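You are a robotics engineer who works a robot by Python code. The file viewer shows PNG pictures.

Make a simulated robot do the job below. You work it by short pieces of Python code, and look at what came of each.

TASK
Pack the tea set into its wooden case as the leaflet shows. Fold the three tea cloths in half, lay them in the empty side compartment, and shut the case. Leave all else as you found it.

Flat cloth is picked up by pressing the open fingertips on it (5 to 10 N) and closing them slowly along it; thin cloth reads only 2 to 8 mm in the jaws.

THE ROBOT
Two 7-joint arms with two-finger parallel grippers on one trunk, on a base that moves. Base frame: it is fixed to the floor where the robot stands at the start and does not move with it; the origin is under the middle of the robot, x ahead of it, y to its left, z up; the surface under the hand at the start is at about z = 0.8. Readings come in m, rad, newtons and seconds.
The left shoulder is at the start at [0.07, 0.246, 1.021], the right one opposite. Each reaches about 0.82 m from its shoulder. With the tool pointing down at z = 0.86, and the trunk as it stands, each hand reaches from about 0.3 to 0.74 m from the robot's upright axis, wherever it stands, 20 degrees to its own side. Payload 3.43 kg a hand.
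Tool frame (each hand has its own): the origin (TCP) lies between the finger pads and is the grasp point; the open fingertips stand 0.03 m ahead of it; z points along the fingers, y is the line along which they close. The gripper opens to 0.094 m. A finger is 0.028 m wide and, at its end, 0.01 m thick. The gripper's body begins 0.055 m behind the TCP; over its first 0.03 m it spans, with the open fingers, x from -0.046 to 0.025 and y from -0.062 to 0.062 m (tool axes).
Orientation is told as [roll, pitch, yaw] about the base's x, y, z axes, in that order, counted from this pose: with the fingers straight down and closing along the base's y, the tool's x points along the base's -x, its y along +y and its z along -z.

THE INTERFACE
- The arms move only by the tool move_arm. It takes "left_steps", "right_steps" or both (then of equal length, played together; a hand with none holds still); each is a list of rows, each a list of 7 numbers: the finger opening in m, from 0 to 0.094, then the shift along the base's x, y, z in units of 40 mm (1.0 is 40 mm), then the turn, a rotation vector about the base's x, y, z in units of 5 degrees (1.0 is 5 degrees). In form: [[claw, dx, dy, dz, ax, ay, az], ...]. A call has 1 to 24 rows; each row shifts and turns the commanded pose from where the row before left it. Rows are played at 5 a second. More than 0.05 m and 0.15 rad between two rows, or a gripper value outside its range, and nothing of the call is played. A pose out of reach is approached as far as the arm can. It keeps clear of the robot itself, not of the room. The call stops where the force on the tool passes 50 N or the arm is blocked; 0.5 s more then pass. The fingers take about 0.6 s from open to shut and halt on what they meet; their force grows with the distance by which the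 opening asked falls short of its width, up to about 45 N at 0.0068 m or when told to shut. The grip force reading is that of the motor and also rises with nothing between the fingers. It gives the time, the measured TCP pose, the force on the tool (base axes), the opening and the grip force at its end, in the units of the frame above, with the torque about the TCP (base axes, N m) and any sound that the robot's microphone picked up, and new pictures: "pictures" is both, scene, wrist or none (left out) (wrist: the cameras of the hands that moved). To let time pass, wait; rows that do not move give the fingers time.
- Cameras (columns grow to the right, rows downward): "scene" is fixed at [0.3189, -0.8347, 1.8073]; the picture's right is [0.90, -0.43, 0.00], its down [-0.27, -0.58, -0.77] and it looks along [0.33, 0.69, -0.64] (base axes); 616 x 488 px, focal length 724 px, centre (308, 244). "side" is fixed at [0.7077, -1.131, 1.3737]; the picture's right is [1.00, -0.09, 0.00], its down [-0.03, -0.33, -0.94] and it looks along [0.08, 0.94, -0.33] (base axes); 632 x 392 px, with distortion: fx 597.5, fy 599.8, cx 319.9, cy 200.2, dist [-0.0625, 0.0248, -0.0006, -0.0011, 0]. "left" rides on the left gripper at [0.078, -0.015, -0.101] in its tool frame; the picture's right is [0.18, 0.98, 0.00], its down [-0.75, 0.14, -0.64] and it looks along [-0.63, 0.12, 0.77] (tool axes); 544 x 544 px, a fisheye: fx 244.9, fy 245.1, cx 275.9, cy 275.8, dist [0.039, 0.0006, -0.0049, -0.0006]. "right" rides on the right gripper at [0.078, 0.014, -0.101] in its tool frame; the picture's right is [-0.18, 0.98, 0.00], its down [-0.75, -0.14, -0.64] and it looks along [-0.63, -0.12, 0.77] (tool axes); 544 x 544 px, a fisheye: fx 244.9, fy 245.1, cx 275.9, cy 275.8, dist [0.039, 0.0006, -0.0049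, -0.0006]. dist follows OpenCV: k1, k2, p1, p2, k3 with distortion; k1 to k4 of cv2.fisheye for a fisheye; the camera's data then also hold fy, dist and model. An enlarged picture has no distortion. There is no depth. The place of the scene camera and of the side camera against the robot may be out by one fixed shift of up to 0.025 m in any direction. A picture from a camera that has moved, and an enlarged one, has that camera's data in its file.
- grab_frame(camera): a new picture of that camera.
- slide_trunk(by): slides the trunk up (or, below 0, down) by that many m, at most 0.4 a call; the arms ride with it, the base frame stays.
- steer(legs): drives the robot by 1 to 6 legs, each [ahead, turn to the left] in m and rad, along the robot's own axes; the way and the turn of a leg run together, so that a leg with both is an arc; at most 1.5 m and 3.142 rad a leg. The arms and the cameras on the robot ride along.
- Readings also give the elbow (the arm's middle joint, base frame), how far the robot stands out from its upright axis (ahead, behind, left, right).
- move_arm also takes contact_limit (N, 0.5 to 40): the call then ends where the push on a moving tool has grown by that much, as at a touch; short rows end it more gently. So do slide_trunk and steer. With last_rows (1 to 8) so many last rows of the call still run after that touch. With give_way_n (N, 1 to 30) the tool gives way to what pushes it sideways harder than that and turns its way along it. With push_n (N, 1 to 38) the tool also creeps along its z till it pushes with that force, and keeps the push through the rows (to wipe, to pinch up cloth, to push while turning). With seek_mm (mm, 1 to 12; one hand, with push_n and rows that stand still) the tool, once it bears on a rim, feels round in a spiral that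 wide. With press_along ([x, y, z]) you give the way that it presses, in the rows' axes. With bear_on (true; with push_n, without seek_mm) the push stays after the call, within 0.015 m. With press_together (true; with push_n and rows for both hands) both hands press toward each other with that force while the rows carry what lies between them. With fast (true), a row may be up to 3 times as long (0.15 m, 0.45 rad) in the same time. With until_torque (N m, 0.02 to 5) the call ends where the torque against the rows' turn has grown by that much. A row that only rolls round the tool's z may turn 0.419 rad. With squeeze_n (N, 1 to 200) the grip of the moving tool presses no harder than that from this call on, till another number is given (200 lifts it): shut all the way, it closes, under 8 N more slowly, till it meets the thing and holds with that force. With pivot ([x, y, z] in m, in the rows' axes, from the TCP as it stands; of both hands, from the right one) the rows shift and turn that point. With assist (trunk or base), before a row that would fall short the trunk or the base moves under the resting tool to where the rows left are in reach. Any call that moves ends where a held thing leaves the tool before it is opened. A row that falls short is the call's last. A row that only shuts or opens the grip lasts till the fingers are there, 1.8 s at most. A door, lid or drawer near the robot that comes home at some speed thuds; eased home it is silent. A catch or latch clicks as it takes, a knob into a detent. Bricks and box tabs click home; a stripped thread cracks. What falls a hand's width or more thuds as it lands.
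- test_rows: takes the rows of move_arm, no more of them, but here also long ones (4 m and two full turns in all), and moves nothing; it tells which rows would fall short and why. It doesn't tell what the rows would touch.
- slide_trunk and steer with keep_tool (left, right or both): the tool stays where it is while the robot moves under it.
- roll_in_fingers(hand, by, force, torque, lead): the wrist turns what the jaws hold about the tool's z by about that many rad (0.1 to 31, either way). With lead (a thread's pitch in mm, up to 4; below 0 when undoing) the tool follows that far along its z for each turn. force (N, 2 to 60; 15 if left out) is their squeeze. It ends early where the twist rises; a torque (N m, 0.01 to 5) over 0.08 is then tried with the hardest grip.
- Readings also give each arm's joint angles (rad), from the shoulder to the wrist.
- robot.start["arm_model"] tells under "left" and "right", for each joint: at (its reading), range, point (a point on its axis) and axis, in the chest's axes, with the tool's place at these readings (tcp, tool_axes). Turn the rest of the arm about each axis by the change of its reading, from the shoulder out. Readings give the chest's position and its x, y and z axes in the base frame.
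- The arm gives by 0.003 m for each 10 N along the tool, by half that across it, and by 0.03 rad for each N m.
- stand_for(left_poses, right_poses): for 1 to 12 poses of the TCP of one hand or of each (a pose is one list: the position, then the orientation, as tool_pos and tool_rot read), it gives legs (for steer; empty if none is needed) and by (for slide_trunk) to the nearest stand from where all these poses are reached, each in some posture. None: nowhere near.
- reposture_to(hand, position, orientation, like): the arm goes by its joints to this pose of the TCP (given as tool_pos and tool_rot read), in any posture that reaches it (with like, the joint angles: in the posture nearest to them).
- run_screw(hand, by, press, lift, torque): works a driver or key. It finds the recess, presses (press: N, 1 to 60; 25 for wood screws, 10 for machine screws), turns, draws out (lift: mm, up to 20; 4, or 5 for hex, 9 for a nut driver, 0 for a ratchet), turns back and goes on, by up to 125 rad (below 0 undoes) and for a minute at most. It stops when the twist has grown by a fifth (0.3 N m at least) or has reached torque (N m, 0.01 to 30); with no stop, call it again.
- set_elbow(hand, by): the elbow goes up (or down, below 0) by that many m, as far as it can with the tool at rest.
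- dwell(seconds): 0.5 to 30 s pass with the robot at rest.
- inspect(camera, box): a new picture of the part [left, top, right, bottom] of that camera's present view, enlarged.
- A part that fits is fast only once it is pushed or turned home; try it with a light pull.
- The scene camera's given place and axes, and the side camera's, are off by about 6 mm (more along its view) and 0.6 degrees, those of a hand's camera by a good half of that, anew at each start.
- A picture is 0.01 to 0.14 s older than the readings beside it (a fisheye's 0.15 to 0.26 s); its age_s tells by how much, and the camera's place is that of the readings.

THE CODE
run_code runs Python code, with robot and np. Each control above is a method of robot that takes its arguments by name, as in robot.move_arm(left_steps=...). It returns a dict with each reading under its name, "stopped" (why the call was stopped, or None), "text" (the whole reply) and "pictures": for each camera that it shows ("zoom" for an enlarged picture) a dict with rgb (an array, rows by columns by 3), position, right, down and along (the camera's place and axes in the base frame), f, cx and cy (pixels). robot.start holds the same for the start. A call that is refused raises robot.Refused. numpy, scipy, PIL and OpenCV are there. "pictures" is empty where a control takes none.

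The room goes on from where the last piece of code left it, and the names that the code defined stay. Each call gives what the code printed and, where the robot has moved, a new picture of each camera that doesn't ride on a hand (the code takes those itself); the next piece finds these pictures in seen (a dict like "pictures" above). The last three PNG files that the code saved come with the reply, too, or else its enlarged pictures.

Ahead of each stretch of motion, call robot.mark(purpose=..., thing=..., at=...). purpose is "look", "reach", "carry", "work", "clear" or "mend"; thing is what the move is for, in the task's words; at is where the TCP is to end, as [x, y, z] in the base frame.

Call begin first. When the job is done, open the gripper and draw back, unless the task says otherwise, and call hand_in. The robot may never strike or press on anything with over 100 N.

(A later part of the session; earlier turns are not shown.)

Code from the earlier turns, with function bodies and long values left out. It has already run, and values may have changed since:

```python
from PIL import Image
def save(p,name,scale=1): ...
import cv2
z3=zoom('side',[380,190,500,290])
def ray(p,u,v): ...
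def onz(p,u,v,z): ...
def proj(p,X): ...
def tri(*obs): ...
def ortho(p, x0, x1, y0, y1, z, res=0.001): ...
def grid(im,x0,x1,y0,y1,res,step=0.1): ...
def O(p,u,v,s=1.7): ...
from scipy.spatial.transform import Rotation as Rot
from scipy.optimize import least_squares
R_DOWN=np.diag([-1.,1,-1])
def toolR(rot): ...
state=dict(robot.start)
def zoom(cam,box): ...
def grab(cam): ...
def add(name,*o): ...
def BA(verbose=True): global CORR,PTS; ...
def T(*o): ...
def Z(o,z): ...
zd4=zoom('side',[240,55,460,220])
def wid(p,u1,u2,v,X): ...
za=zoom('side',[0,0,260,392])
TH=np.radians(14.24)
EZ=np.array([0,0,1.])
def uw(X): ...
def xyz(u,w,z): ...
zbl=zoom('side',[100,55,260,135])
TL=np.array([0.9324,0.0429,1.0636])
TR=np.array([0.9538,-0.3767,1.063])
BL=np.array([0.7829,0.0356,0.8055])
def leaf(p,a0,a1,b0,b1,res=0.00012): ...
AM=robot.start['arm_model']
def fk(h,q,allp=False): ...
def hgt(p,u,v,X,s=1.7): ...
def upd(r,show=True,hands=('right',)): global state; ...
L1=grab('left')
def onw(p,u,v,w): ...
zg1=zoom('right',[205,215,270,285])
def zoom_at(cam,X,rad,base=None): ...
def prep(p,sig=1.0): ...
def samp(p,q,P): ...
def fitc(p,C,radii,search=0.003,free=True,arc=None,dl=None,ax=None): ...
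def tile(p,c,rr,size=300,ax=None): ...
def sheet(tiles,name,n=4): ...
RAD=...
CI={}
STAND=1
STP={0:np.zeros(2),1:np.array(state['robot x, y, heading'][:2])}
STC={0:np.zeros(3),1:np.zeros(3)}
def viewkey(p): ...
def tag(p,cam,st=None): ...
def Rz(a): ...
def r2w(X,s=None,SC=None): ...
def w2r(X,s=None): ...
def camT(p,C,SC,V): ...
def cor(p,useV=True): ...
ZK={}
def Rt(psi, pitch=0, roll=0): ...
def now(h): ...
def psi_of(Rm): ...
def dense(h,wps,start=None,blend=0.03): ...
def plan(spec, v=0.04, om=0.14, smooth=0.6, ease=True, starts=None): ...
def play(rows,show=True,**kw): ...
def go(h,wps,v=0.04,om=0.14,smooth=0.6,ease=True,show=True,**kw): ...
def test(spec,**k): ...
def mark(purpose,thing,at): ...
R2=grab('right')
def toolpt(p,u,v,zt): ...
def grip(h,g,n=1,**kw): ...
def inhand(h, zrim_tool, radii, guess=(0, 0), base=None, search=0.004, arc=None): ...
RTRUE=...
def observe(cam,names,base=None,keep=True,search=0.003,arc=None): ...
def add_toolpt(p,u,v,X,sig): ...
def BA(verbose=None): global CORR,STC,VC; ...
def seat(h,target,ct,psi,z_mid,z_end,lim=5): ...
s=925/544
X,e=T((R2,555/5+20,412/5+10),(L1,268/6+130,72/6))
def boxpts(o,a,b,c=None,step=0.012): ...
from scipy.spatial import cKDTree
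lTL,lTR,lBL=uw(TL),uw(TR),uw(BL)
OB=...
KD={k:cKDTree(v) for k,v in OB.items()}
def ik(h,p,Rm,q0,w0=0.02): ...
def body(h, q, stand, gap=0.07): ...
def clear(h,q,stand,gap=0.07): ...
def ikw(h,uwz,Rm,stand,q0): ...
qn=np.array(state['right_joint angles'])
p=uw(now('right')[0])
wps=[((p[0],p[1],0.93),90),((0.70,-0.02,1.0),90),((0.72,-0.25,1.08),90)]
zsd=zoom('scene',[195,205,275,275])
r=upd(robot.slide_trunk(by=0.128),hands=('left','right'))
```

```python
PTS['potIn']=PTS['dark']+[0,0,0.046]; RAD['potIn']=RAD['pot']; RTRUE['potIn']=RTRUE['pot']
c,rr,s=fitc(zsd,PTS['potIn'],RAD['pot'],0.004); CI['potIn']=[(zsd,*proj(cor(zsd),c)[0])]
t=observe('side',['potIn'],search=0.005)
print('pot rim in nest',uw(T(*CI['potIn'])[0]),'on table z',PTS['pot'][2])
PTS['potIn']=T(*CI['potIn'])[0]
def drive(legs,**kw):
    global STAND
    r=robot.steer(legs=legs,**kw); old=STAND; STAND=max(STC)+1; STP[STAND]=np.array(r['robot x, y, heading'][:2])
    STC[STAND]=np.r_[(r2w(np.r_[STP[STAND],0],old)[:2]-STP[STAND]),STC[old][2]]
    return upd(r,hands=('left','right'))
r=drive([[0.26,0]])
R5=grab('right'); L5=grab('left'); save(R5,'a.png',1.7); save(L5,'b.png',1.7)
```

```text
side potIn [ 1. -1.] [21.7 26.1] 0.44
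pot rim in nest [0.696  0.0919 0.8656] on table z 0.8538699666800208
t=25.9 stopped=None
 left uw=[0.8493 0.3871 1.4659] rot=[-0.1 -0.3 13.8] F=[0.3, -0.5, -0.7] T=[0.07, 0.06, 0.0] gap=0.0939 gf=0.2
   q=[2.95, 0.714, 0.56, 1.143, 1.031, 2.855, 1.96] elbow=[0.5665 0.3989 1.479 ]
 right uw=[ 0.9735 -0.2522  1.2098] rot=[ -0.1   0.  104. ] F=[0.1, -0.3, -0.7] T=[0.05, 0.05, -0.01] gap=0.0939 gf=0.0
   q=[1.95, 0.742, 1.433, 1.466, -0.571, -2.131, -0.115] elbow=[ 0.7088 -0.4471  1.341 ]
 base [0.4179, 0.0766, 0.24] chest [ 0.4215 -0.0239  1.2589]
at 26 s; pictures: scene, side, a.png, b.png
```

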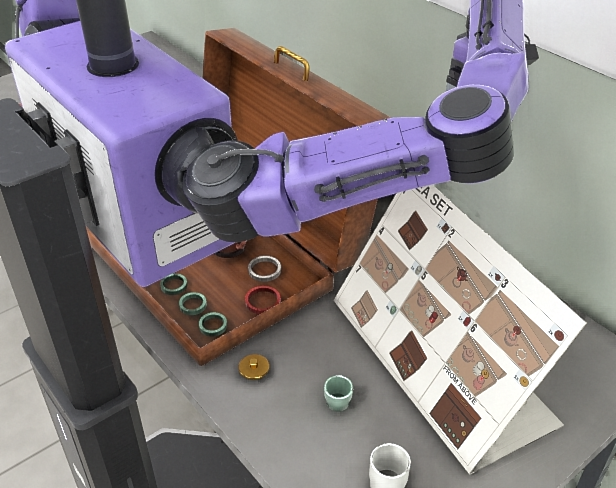

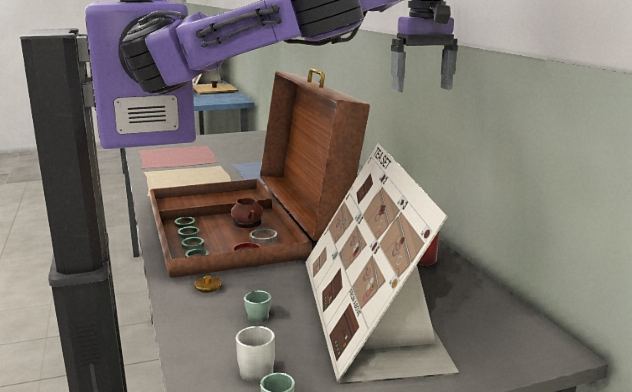

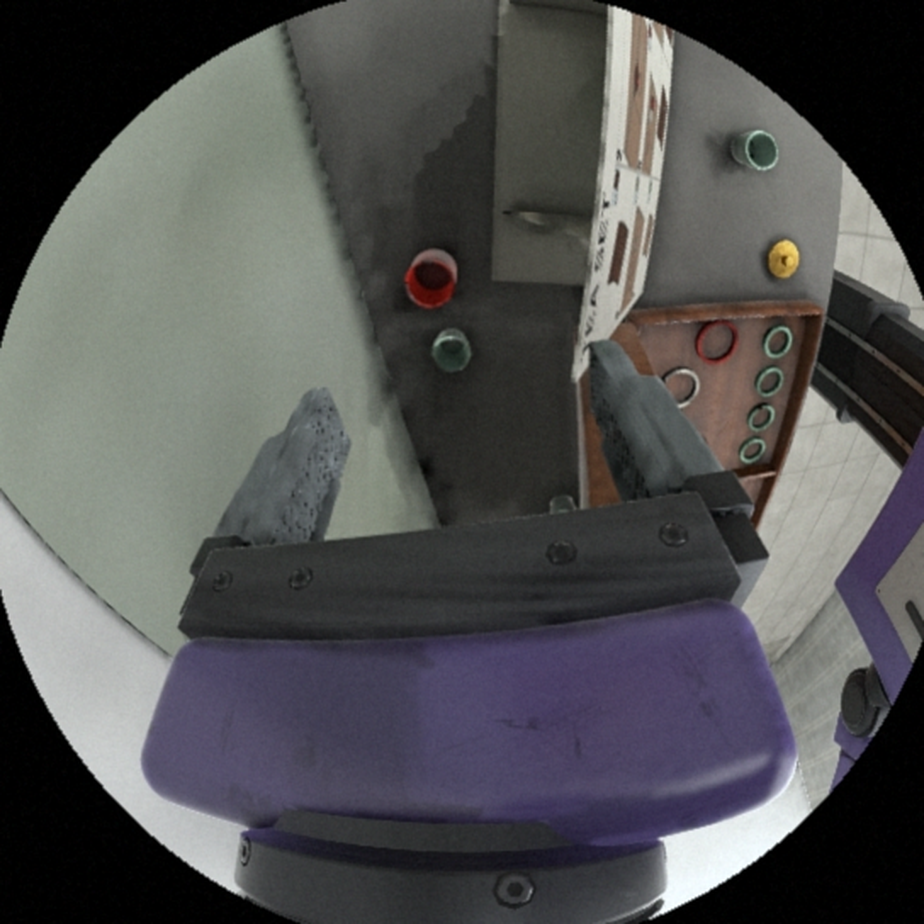

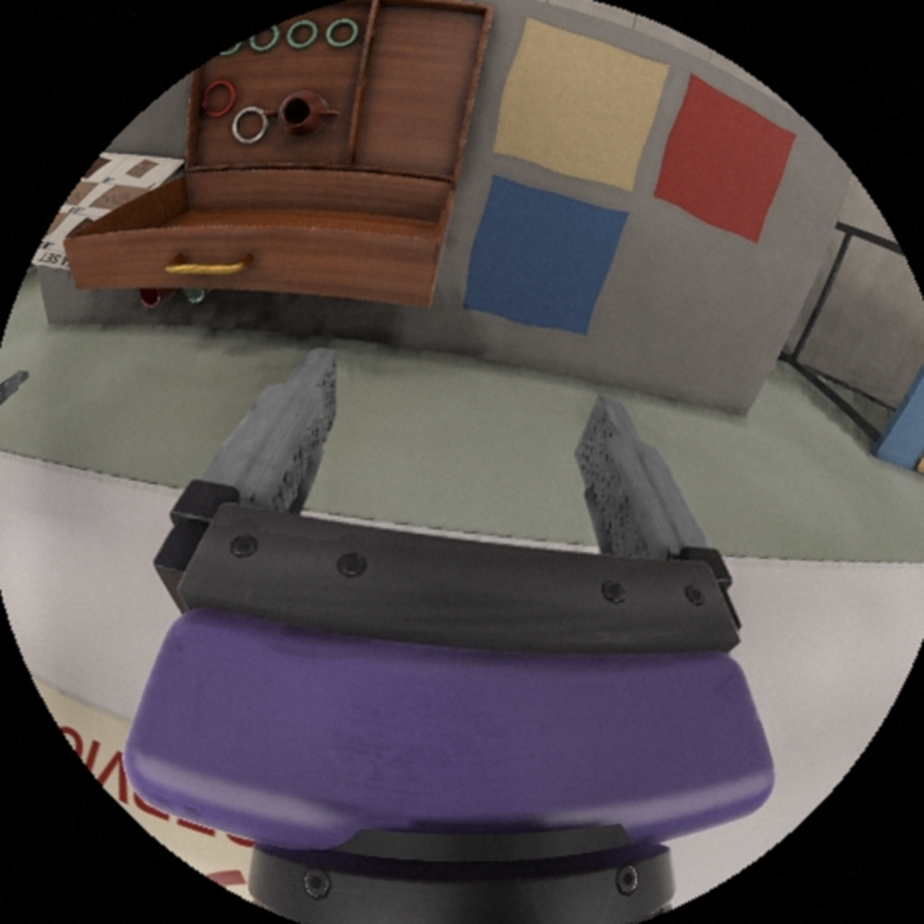

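```python
def bright(p,name,s=1.7,g=0.6):
    im=Image.fromarray((255*(p['rgb']/255.)**g).astype(np.uint8)); im.resize((int(im.width*s),int(im.height*s)),Image.LANCZOS).save(name)
zh1=zoom('right',[220,130,370,320]); bright(zh1,'a.png')
zh2=zoom('right',[300,265,365,315]); bright(zh2,'b.png')
zh3=zoom('left',[60,140,270,215]); bright(zh3,'c.png')
print(uw(Z((R5,451/1.7,352/1.7),0.84)),uw(Z((R5,562/1.7,500/1.7),0.80)))
```

```text
[ 1.0156 -0.1245  0.84  ] [0.8892 0.1958 0.8   ]
at 26 s; pictures: a.png, b.png, c.png
```

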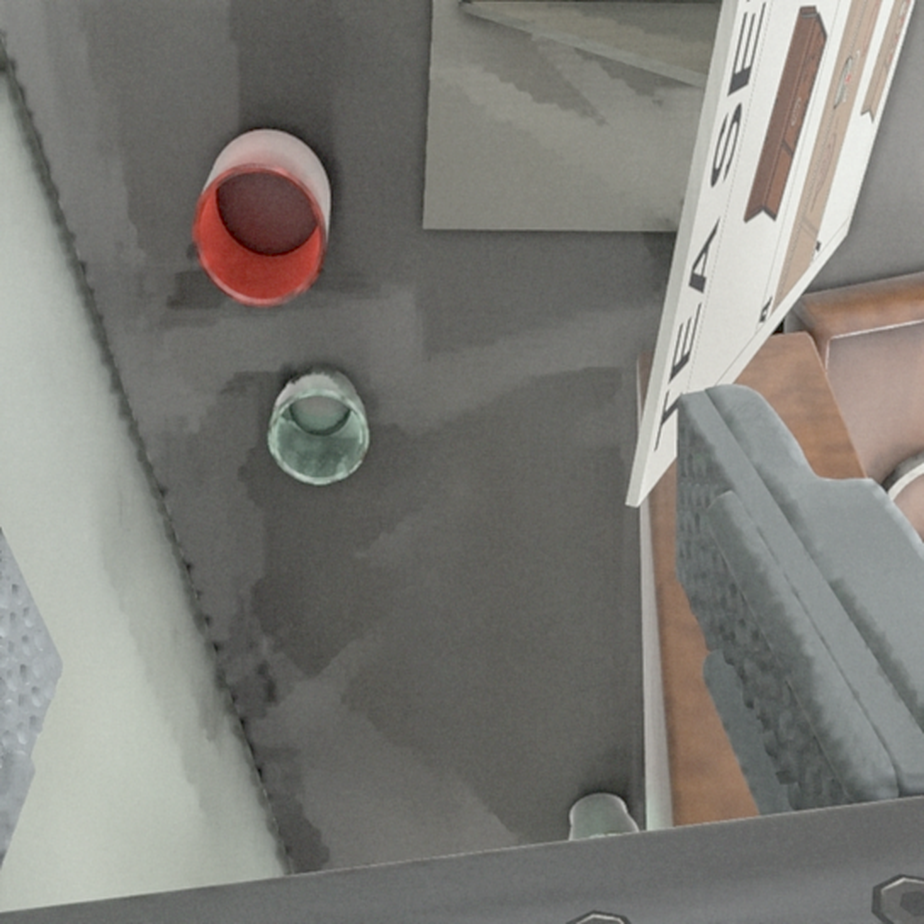

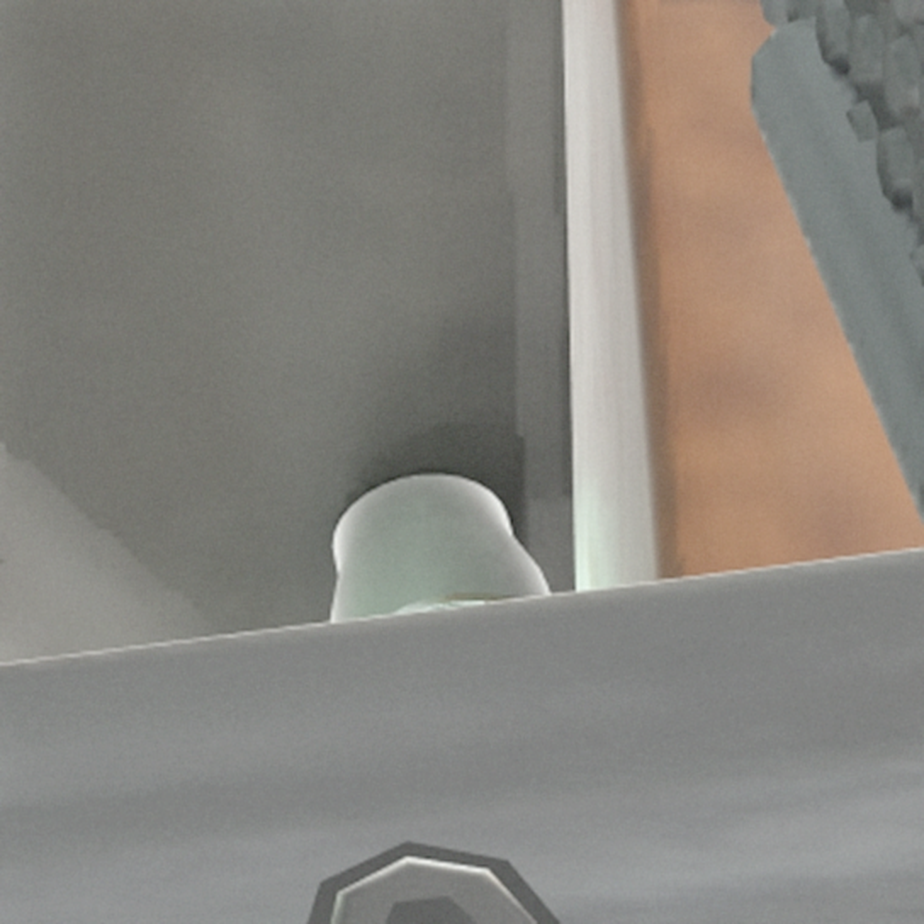

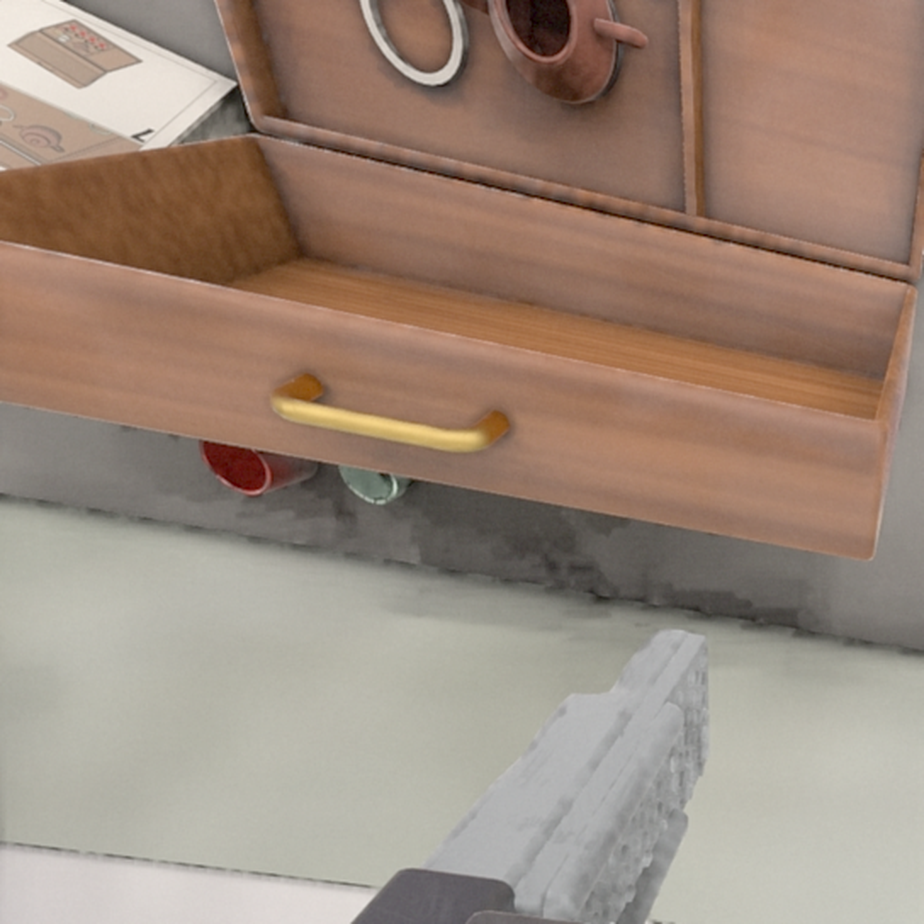

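```python
t=observe('right',['cup1','g4','g3','red'],R5,search=0.008)+observe('left',['g1','g2','white','potIn'],L5,search=0.008); sheet(t,'b.png')
mark('look','teapot lid',(0.99,0.45,1.17))
wps=[((0.93,0.44,1.30),-55),((0.99,0.45,1.17),-90)]
test({'left':wps})
```

```text
right cup1 [-4.5 -0. ] [20.8 23.9] 1.03
right g4 [-4.3  0.2] [20.  25.1] 0.88
right g3 [-4.4  0.3] [20.  25.1] 0.74
right red [-4.8  0.6] [28.1 33.2] 0.76
left g1 [-2.5 -0.2] [19.9 25.1] 1.47
left g2 [-2.1  0.2] [19.4 25.4] 1.39
left white [-2.6 -0.9] [27.  32.2] 1.44
left potIn [-3.3 -1.1] [21.9 26. ] 0.79
13 rows: every row is in reach
at 26 s; pictures: scene, side, b.png
```

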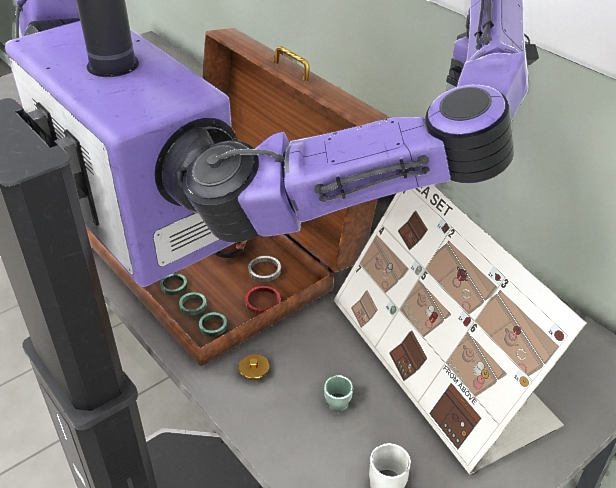

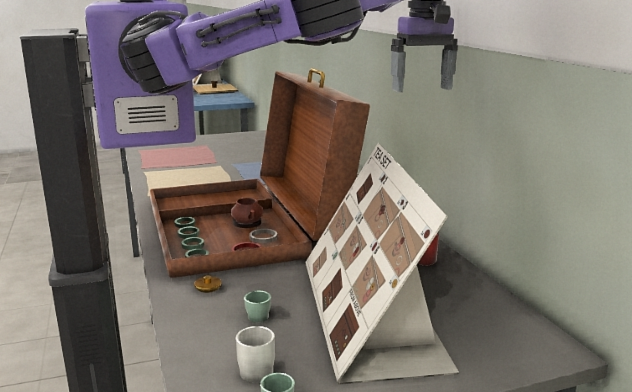

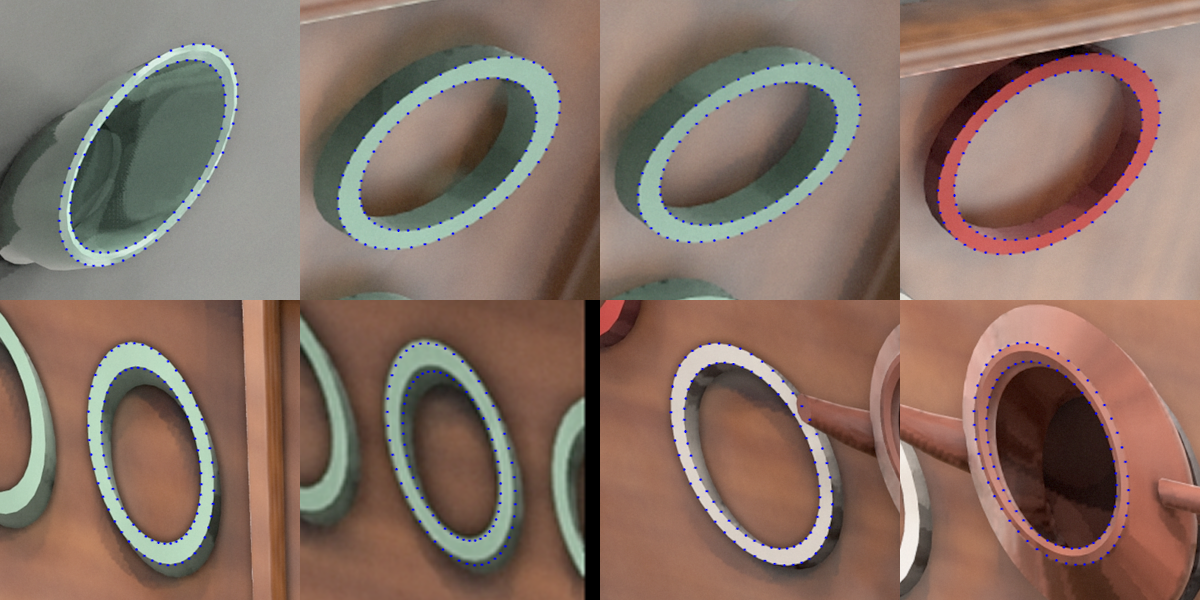

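```python
CI['g2']=CI['g2'][:-1]
BA(['g1','white','potIn'])
PTS['caddy']=xyz(1.02,-0.22,0.860); RAD['caddy']=[0.025,0.027]; PTS['cup3']=xyz(1.0156,-0.1245,0.8397); RAD['cup3']=RAD['cup1']; RTRUE['cup3']=RTRUE['cup1']; ZK['cup3']=(0.8397,0.0005)
t=observe('right',['caddy','cup3'],R5,search=0.008); sheet(t,'b.png',2)
r=go('left',wps)
L6=grab('left'); bright(L6,'a.png',1.7,0.75)
```

```text
scene [ -0.5   5.4 -21.8] [-0.84  0.19  0.25]
side [ -0.3   1.1 -17.2] [-0.23 -0.27  0.04]
left [-0.2  0.5  0.3] [-0.12  0.36 -0.04]
right [-3.   2.6 -1.1] [ 0.08 -0.11 -0.04]
stands {1: array([-1.7, -1.9,  1.1]), 2: array([ 2.4, -1.6,  1.4])}
right [ 0.1 -0.  -0.2 -0.1 -0.  -0. ]
right [ 0.2  0.3  0.2  0.3 -0.5  0.1]
right [-0.1  0.1 -0.1 -0.   0.1  0.1]
g1 [0.5474 0.1309 0.8198] [('ri', 0.9), ('si', 0.0), ('le', 0.0), ('sc', 0.0), ('ri', 0.0), ('le', 0.2)]
white [ 0.7103 -0.012   0.8198] [('ri', 0.1), ('sc', 0.1), ('si', 0.1), ('ri', 0.0), ('le', 0.2)]
potIn [0.6958 0.0917 0.8659] [('sc', 0.1), ('si', 0.1), ('le', 0.2)]
right caddy [1.3 1.3] [24.9 26.8] 0.51
right cup3 [3.1 4.6] [21.1 24.2] 0.62
t=29.1 stopped=None
 left uw=[0.9923 0.4512 1.1685] rot=[  0.1   0.2 -75.8] F=[0.5, 0.0, 0.4] T=[-0.02, 0.07, -0.01] gap=0.0939 gf=0.2
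   q=[2.211, 0.97, 0.85, 1.164, 1.342, 1.89, 1.037] elbow=[0.6562 0.4473 1.352 ]
 base [0.4179, 0.0766, 0.242] chest [ 0.4248 -0.0239  1.2589]
 left joints allow a turn about the tool's z of: [4.014, -1.92]
at 29 s; pictures: scene, side, b.png, a.png
```

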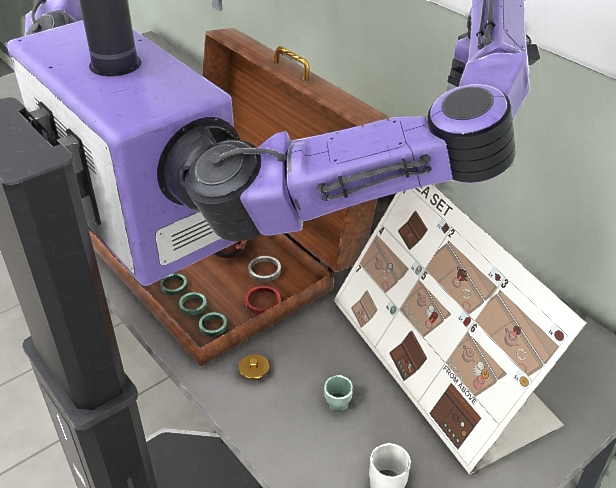

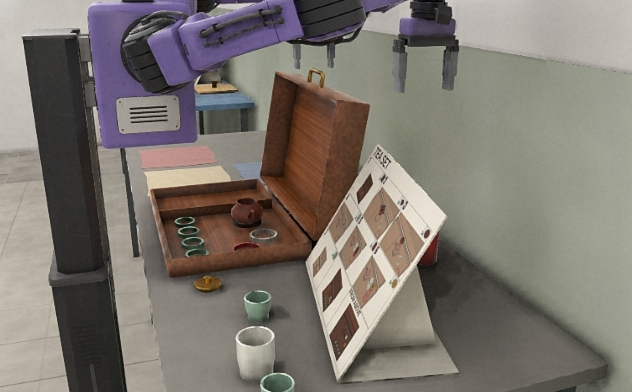

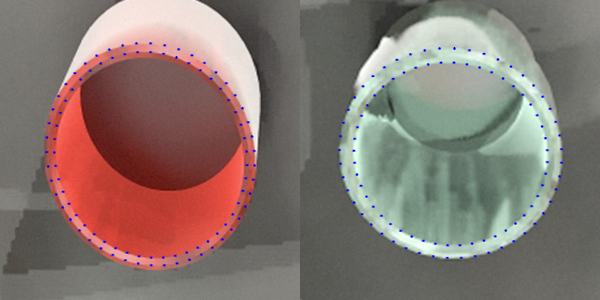

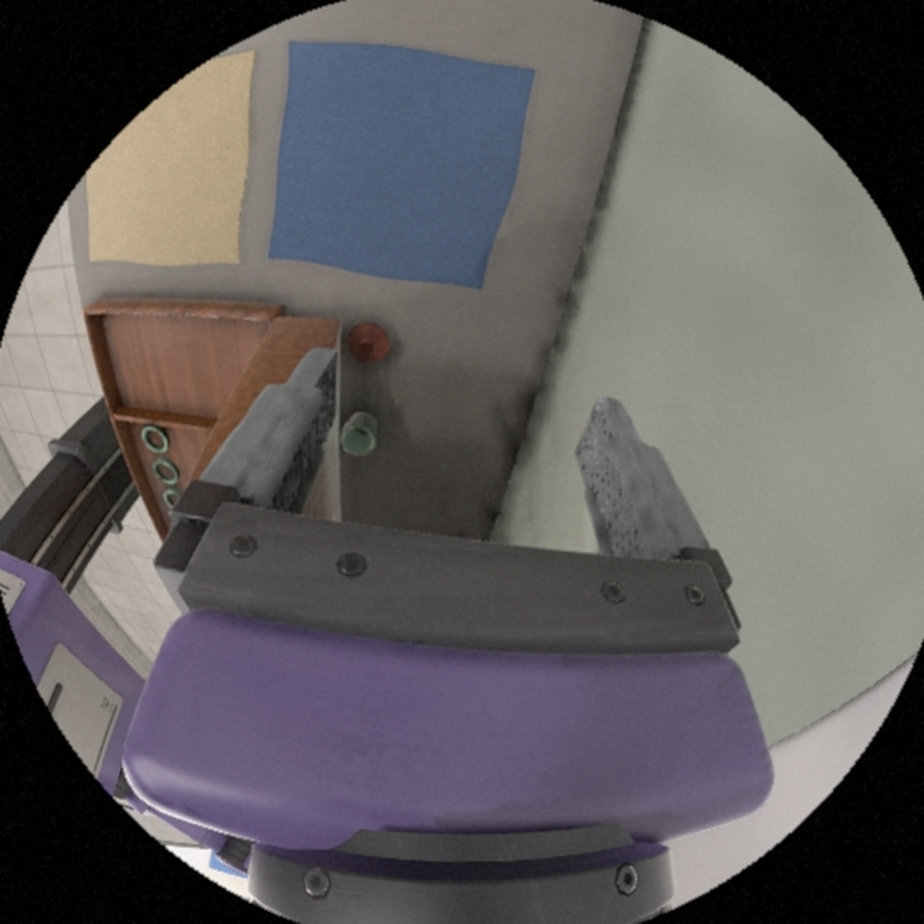

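```python
zk1=zoom('left',[150,165,250,280]); bright(zk1,'a.png',1.7,0.7)
zk2=zoom('left',[195,180,240,222]); bright(zk2,'b.png',1.2,0.7)
PTS['cup4']=Z((L6,358/1.7,440/1.7),0.8397); RAD['cup4']=RAD['cup1']; RTRUE['cup4']=RTRUE['cup1']; ZK['cup4']=(0.8397,0.0005)
t=observe('left',['cup4','g1'],L6,search=0.008); sheet(t,'c.png',2)
add('bNR',(L6,270/1.7,258/1.7)); add('bNL',(L6,290/1.7,42/1.7))
BA(['cup3','cup4'])
print(uw(Z((L6,368/1.7,343/1.7),0.81)))
```

```text
left cup4 [ 0.6 -2.7] [20.9 23.9] 0.52
left g1 [4.7 2.1] [19.9 25.1] 1.07
scene [ -1.7   5.6 -22.5] [-0.84  0.18  0.18]
side [ -1.7   1.  -17.6] [-0.24 -0.28 -0.03]
left [-0.2  0.   0.8] [-0.1   0.28  0.05]
right [-3.   2.5 -0.6] [ 0.08 -0.09  0.02]
stands {1: array([-1.7, -2.3,  1.2]), 2: array([ 1.6, -2.4,  2.1])}
right [ 0.2 -0.1 -0.3 -0.5 -0.1 -0.2]
right [ 0.2  0.4  0.2  0.3 -0.5  0.1]
right [-0.1  0.1 -0.1 -0.   0.1  0.1]
cup3 [ 1.0193 -0.1218  0.8399] [('ri', 0.0)]
cup4 [0.8941 0.1989 0.8398] [('le', 0.0)]
[0.8952 0.3239 0.81  ]
at 29 s; pictures: a.png, b.png, c.png
```

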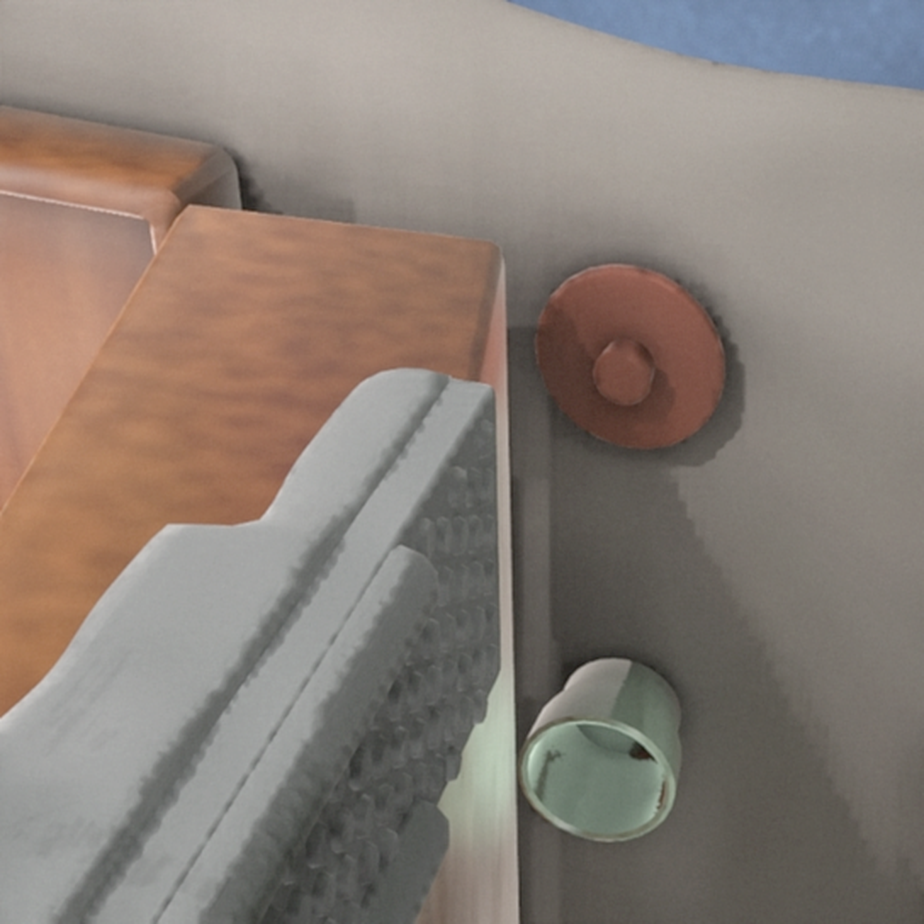

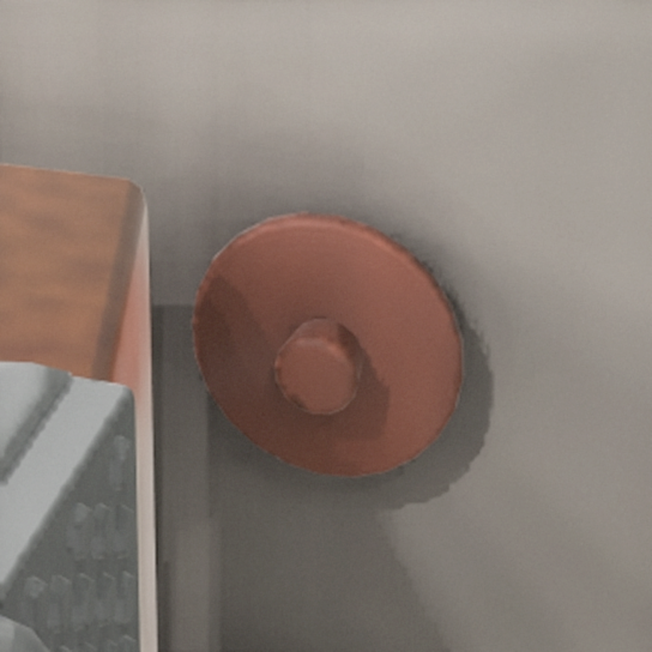

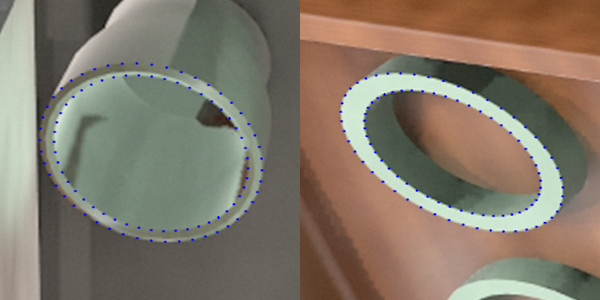

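```python
def stand_now():
    c=uw(r2w(state['chest position'])); a=np.array(state['chest axes'][0]); return (c[0],c[1],np.degrees(np.arctan2(a[1],a[0])+STC[STAND][2]-TH),c[2])
print(stand_now())
def overlay(p,hs=('right',),s=1.7,gap=0.094):
    q=cor(p); im=cv2.resize(p['rgb'],None,fx=s,fy=s,interpolation=cv2.INTER_CUBIC)
    for h in hs:
        C,rr=body(h,np.array(state[h+'_joint angles']),stand_now(),gap)
        for c,r_ in zip(C,rr):
            X=xyz(*c); u,v=proj(q,X)[0]; cv2.circle(im,(int(u*s),int(v*s)),int(r_*q['f']/((X-q['position'])@q['along'])*s),(255,255,0),1,cv2.LINE_AA)
    return im
S2=grab('scene'); D2=grab('side')
Image.fromarray(overlay(S2)).save('a.png')
zc1=zoom('scene',[0,290,200,488]); bright(zc1,'b.png',1.4,0.6)
zc2=zoom('side',[20,220,180,340]); bright(zc2,'c.png',1.4,0.6)
```

```text
(np.float64(0.4257689190549388), np.float64(-0.02663188283907679), np.float64(-0.3599636418049814), np.float64(1.2589))
at 29 s; pictures: a.png, b.png, c.png
```

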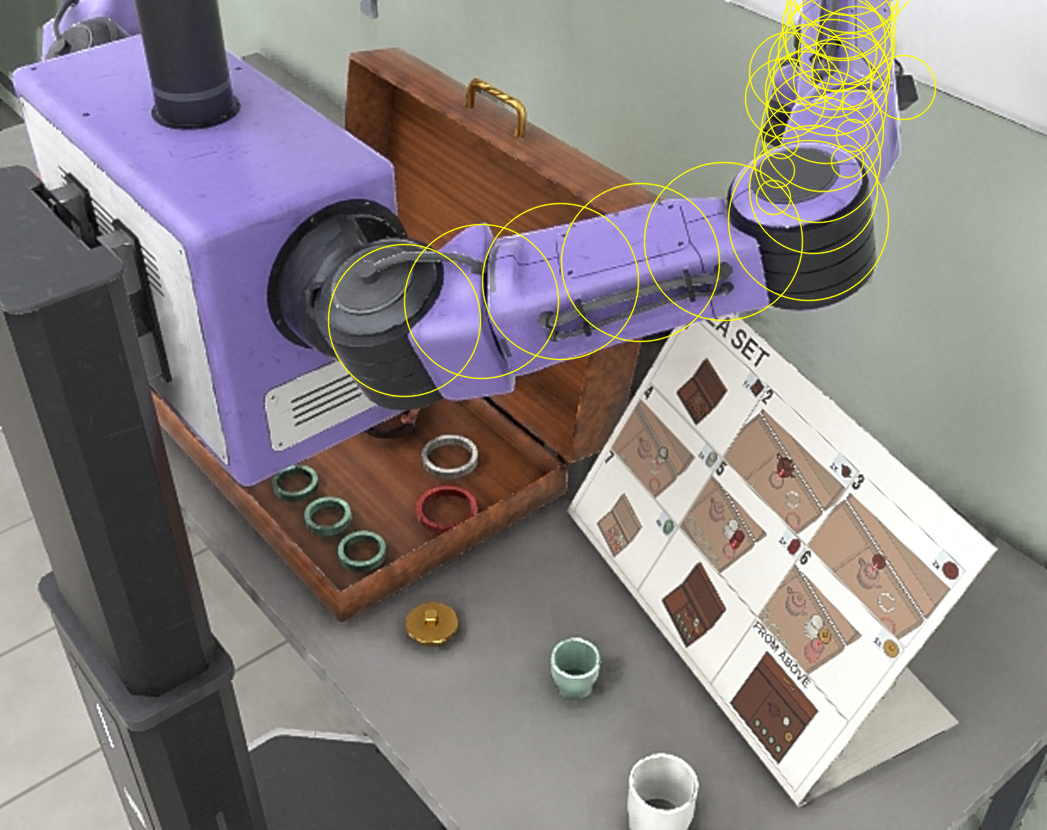

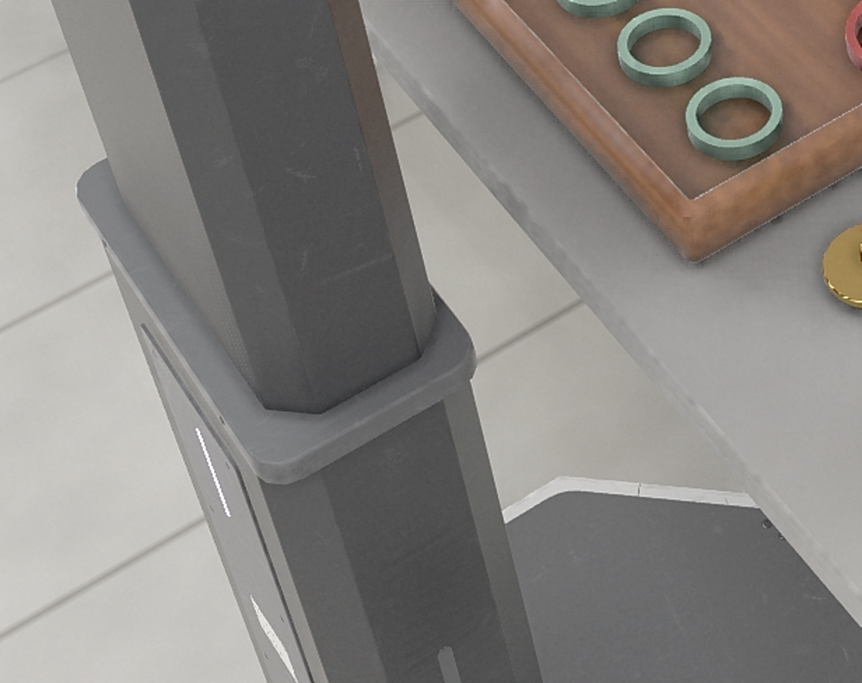

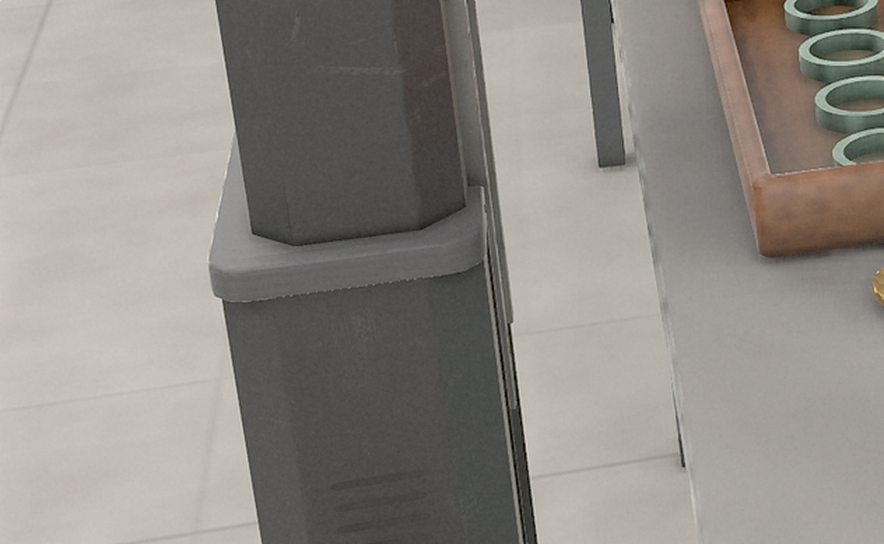

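```python
st=stand_now()
for a,b in((O(zc1,268,462,1.4),O(zc2,218,272,1.4)),(O(zc1,472,345,1.4),O(zc2,484,232,1.4))):
    X,e=T(a,b); print(uw(X)-[st[0],st[1],0],e)
print(uw(Z(O(zc1,80,180,1.4),X[2]))-[st[0],st[1],0])
def toolplane(p,tp,Rm,axis,rng=((-0.14,0.14),(-0.27,0.05)),res=0.0004,off=0):
    a=np.arange(*rng[0],res); b=np.arange(*rng[1],res); A,B=np.meshgrid(a,b)
    P=tp+A.reshape(-1,1)*Rm[:,axis]+B.reshape(-1,1)*Rm[:,2]+off*Rm[:,1-axis]
    uv=proj(cor(p),P).astype(np.float32).reshape(A.shape+(2,)); im=cv2.remap(p['rgb'],uv[...,0],uv[...,1],cv2.INTER_CUBIC)
    for x in np.arange(-0.12,0.13,0.02):
        c=int((x-rng[0][0])/res); im[::4,c]=(255,255,0); cv2.putText(im,'%d'%round(x*1000),(c+1,10),0,0.35,(255,255,0),1)
    for z in np.arange(-0.26,0.05,0.02):
        r_=int((z-rng[1][0])/res); im[r_,::4]=(255,255,0); cv2.putText(im,'%d'%round(z*1000),(0,r_-1),0,0.35,(255,255,0),1)
    return im
tp0=np.array(robot.start['right_tool_pos']); 
a=toolplane(zd4 if False else za|{'stand':0,'cam':'side'},tp0,R_DOWN,0)
zbl['stand']=0
a2=toolplane(zbl,tp0,R_DOWN,0); m=a2.sum(2)>0; a[m&(a2[...,2]>0)]=a2[m&(a2[...,2]>0)]
zh=zoom('side',[350,0,500,110]); b=toolplane(zh,*now('right'),1)
Image.fromarray(np.hstack([a,b])).save('a.png')
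```

```text
[-0.1688 -0.1023  0.8283] [0.0006, 0.0006]
[-0.0624 -0.1019  0.829 ] [0.0012, 0.0012]
[-0.1658  0.1152  0.829 ]
at 29 s; pictures: a.png
```

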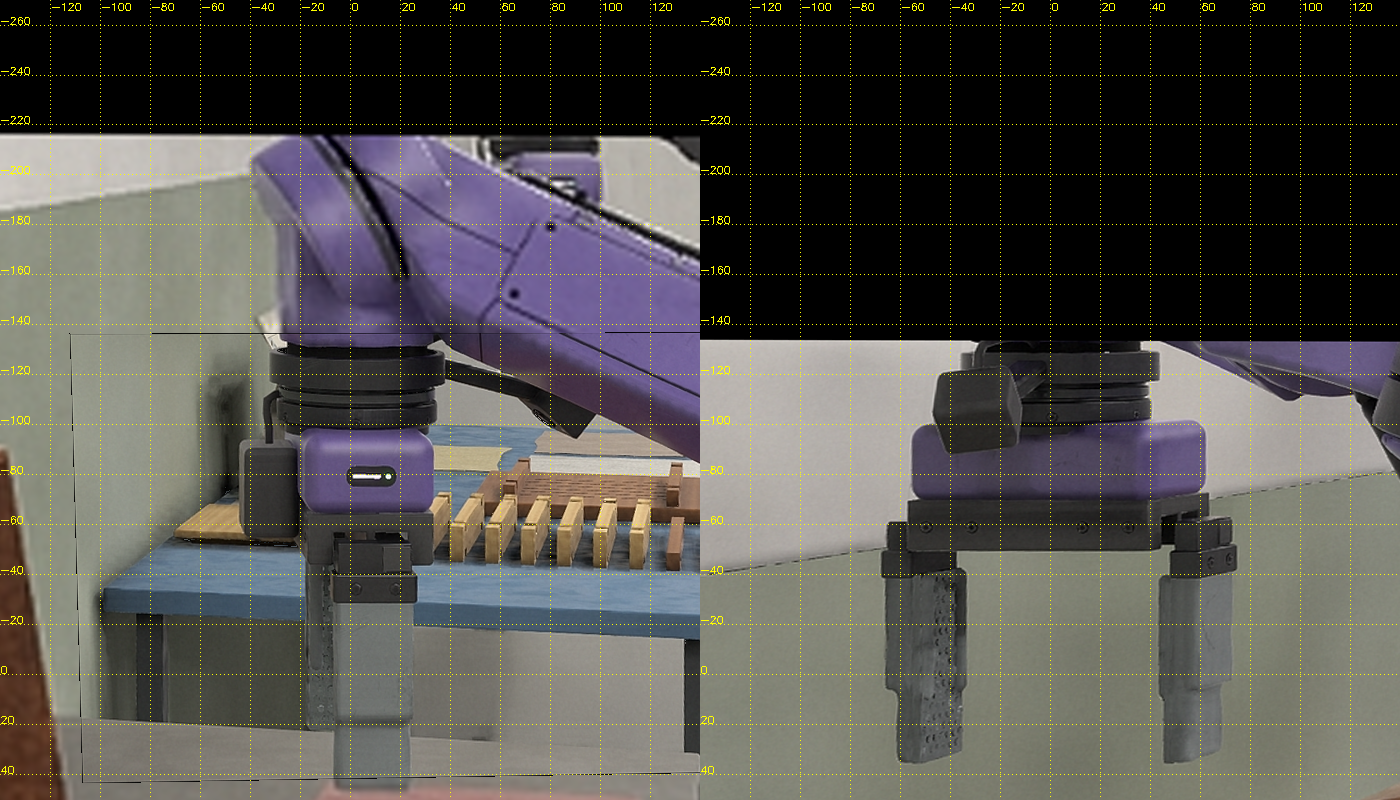

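```python
c,rr,s=fitc(zk2,xyz(0.8952,0.3239,0.808),[0.026],0.004); print('disc',uw(c),rr,s); PTS['plid']=c
for z in(0.816,0.820,0.824): print('knob top',z,uw(Z(O(zk2,315,378,1.2),z)))
def sdbox(P,c,A,hs):
    q=np.abs((P-c)@A)-hs; return np.linalg.norm(np.maximum(q,0),axis=1)+np.minimum(q.max(1),0)
def lidbox(ang):
    a=np.radians(ang); e1=np.array([-np.cos(a),0,np.sin(a)]); e3=np.array([np.sin(a),0,np.cos(a)])
    return (np.array([0.793,0.113,0.840])+0.1535*e1+0.037*e3,np.c_[e1,[0,1,0],e3],np.array([0.1535,0.244,0.037]))
e1=(lTL-lBL)/np.linalg.norm(lTL-lBL); e2=(lTR-lTL)/np.linalg.norm(lTR-lTL); e3=np.cross(e1,e2)
BOX={'lid':lidbox(100),'handle':(np.array([0.885,0.113,1.157]),np.eye(3),np.array([0.008,0.05,0.02])),
     'case':(np.array([0.6375,0.113,0.818]),np.eye(3),np.array([0.1525,0.244,0.02])),
     'leaf':((lBL+lTR)/2,np.c_[e1,e2,e3],np.array([0.15,0.211,0.004])),
     'wall':(np.array([1.622,0,1]),np.eye(3),np.array([0.5,3,2])),'table':(np.array([0.78,0.235,0.778]),np.eye(3),np.array([0.343,0.895,0.02]))}
def bp(x,y,z,step=0.011): return boxpts([x[0],y[0],z[0]],[x[1]-x[0],0,0],[0,y[1]-y[0],0],[0,0,z[1]-z[0]],step)
_TP={}
def toolpts(h,gap):
    k=(h,round(gap,3))
    if k not in _TP:
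        g=gap/2; cy=0.014 if h=='right' else -0.015
        fin=[bp((-.014,.014),(s*g,s*(g+.01)),(.005,.03)) for s in(-1,1)]+[bp((-.016,.016),(s*g,s*(g+.016)),(-.055,.005)) for s in(-1,1)]
        bod=[bp((-.025,.025),(-.057,.057),(-.10,-.055)),bp((-.046,-.025),(-.035,.035),(-.095,-.055)),bp((.068,.10),(cy-.02,cy+.02),(-.124,-.092)),bp((.03,.07),(cy-.012,cy+.012),(-.126,-.11))]
        _TP[k]=(np.vstack(fin),np.vstack(bod))
    return _TP[k]
def clr(h,q,stand,gap,det=False,boxes=None):
    tcp,Rm,pts,axs=fk(h,q,True); A=Rz(np.radians(stand[2])); o=np.array([stand[0],stand[1],stand[3]])
    fin,bod=toolpts(h,gap)
    S=[pts[1]+t*(pts[3]-pts[1]) for t in np.linspace(0,1,7)]+[pts[3]+t*(pts[5]-pts[3]) for t in np.linspace(0.08,1,14)]+[tcp+Rm@[0,0,z] for z in(-0.115,-0.135,-0.16)]
    rad=np.array([0.05]*6+[0.062]+[0.05]*4+[0.042]*9+[0.05]+[0.038]*3)
    G={'fin':((fin@Rm.T+tcp)@A.T+o,0),'body':((bod@Rm.T+tcp)@A.T+o,0),'arm':(np.array(S)@A.T+o,rad)}
    D={}
    for g,(P,r_) in G.items():
        for b,bx in (boxes or BOX).items():
            if g=='fin' and b=='table': continue
            D[g+'-'+b]=float((sdbox(P,*bx)-r_).min())
    Pc=np.array(S)[7:]; D['arm-chest']=float((sdbox(Pc,np.array([0.04,0,-0.04]),np.eye(3),np.array([0.095,0.165,0.14]))-rad[7:]).min())
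    if det: return {k:round(v,3) for k,v in sorted(D.items(),key=lambda kv:kv[1])[:4]}
    return min(D.values())
def Rlean(gam,beta,cam='top'):
    # wrist leans by beta toward azimuth gam (0=+u, 90=+w); closing line level
    g,b=np.radians([gam,beta]); hz=np.array([np.cos(g),np.sin(g),0]); back=np.sin(b)*hz+np.cos(b)*EZ; x=-np.cos(b)*hz+np.sin(b)*EZ
    if cam!='top': x=-x
    z=-back; return Rz(TH)@np.c_[x,np.cross(z,x),z]
def tcp_for(pt,Rm,loc): return np.array(pt)-Rz(-TH)@Rm@np.array(loc)
st=stand_now(); ql=np.array(state['left_joint angles']); pl=uw(PTS['plid'])
for gam in(60,75,90,105):
    for beta in(50,58,65):
        Rm=Rlean(gam,beta); p=tcp_for([pl[0],pl[1],0.8095],Rm,[-0.014,0,0.03])
        q,a,b=ikw('left',p,Rm,st,ql); print(gam,beta,round(a,4),round(b,3),q.round(2),clr('left',q,st,0.03,True))
```

```text
disc [0.8952 0.3218 0.808 ] [0.0257] 0.15001789878343308
knob top 0.816 [0.8943 0.3197 0.816 ]
knob top 0.82 [0.895  0.3215 0.82  ]
knob top 0.824 [0.8958 0.3233 0.824 ]
60 50 0.0 0.0 [1.36 0.54 0.31 0.62 2.76 1.87 3.  ] {'arm-lid': -0.005, 'fin-lid': -0.002, 'body-lid': 0.009, 'body-table': 0.042}
60 58 0.0027 0.049 [1.06 0.51 0.91 0.19 2.15 2.26 2.85] {'arm-lid': -0.008, 'fin-lid': -0.002, 'body-lid': 0.014, 'body-table': 0.033}
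60 65 0.0081 0.145 [1.04 0.52 0.99 0.19 2.13 2.28 2.85] {'fin-lid': -0.004, 'arm-lid': -0.001, 'body-lid': 0.012, 'body-table': 0.03}
75 50 0.0081 0.148 [0.97 0.47 1.22 0.03 1.93 2.33 2.95] {'arm-lid': -0.008, 'fin-lid': 0.002, 'body-lid': 0.023, 'body-table': 0.027}
75 58 0.0026 0.047 [0.95 0.49 1.32 0.03 1.91 2.35 2.92] {'fin-lid': -0.001, 'arm-lid': 0.001, 'body-lid': 0.021, 'body-table': 0.025}
75 65 0.0019 0.034 [0.97 0.57 1.06 0.19 2.29 2.25 2.98] {'fin-lid': -0.003, 'arm-lid': 0.02, 'body-table': 0.021, 'body-lid': 0.025}
90 50 0.0117 0.281 [0.93 0.49 0.46 0.03 2.86 2.33 3.  ] {'fin-lid': 0.001, 'body-table': 0.019, 'arm-lid': 0.02, 'body-lid': 0.028}
90 58 0.0083 0.178 [0.9  0.51 0.56 0.03 2.86 2.33 3.  ] {'fin-lid': -0.0, 'body-table': 0.014, 'arm-lid': 0.028, 'body-lid': 0.03}
90 65 0.0 0.0 [ 0.89  0.91  1.5   0.74  2.33  1.74 -2.85] {'fin-lid': -0.007, 'body-table': 0.018, 'body-lid': 0.025, 'arm-table': 0.047}
105 50 0.0 0.0 [ 1.08  1.21  1.3   1.32  2.52  1.   -2.31] {'fin-lid': -0.014, 'body-lid': -0.011, 'arm-lid': 0.025, 'body-case': 0.041}
105 58 0.0 0.0 [ 0.95  1.17  1.4   1.19  2.63  1.16 -2.51] {'fin-lid': -0.014, 'body-lid': -0.0, 'body-table': 0.029, 'arm-lid': 0.038}
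105 65 0.0 0.0 [ 0.78  1.11  1.58  1.06  2.61  1.33 -2.64] {'fin-lid': -0.013, 'body-lid': 0.008, 'body-table': 0.018, 'body-case': 0.04}
at 29 s; pictures: none, as the robot has not moved
```

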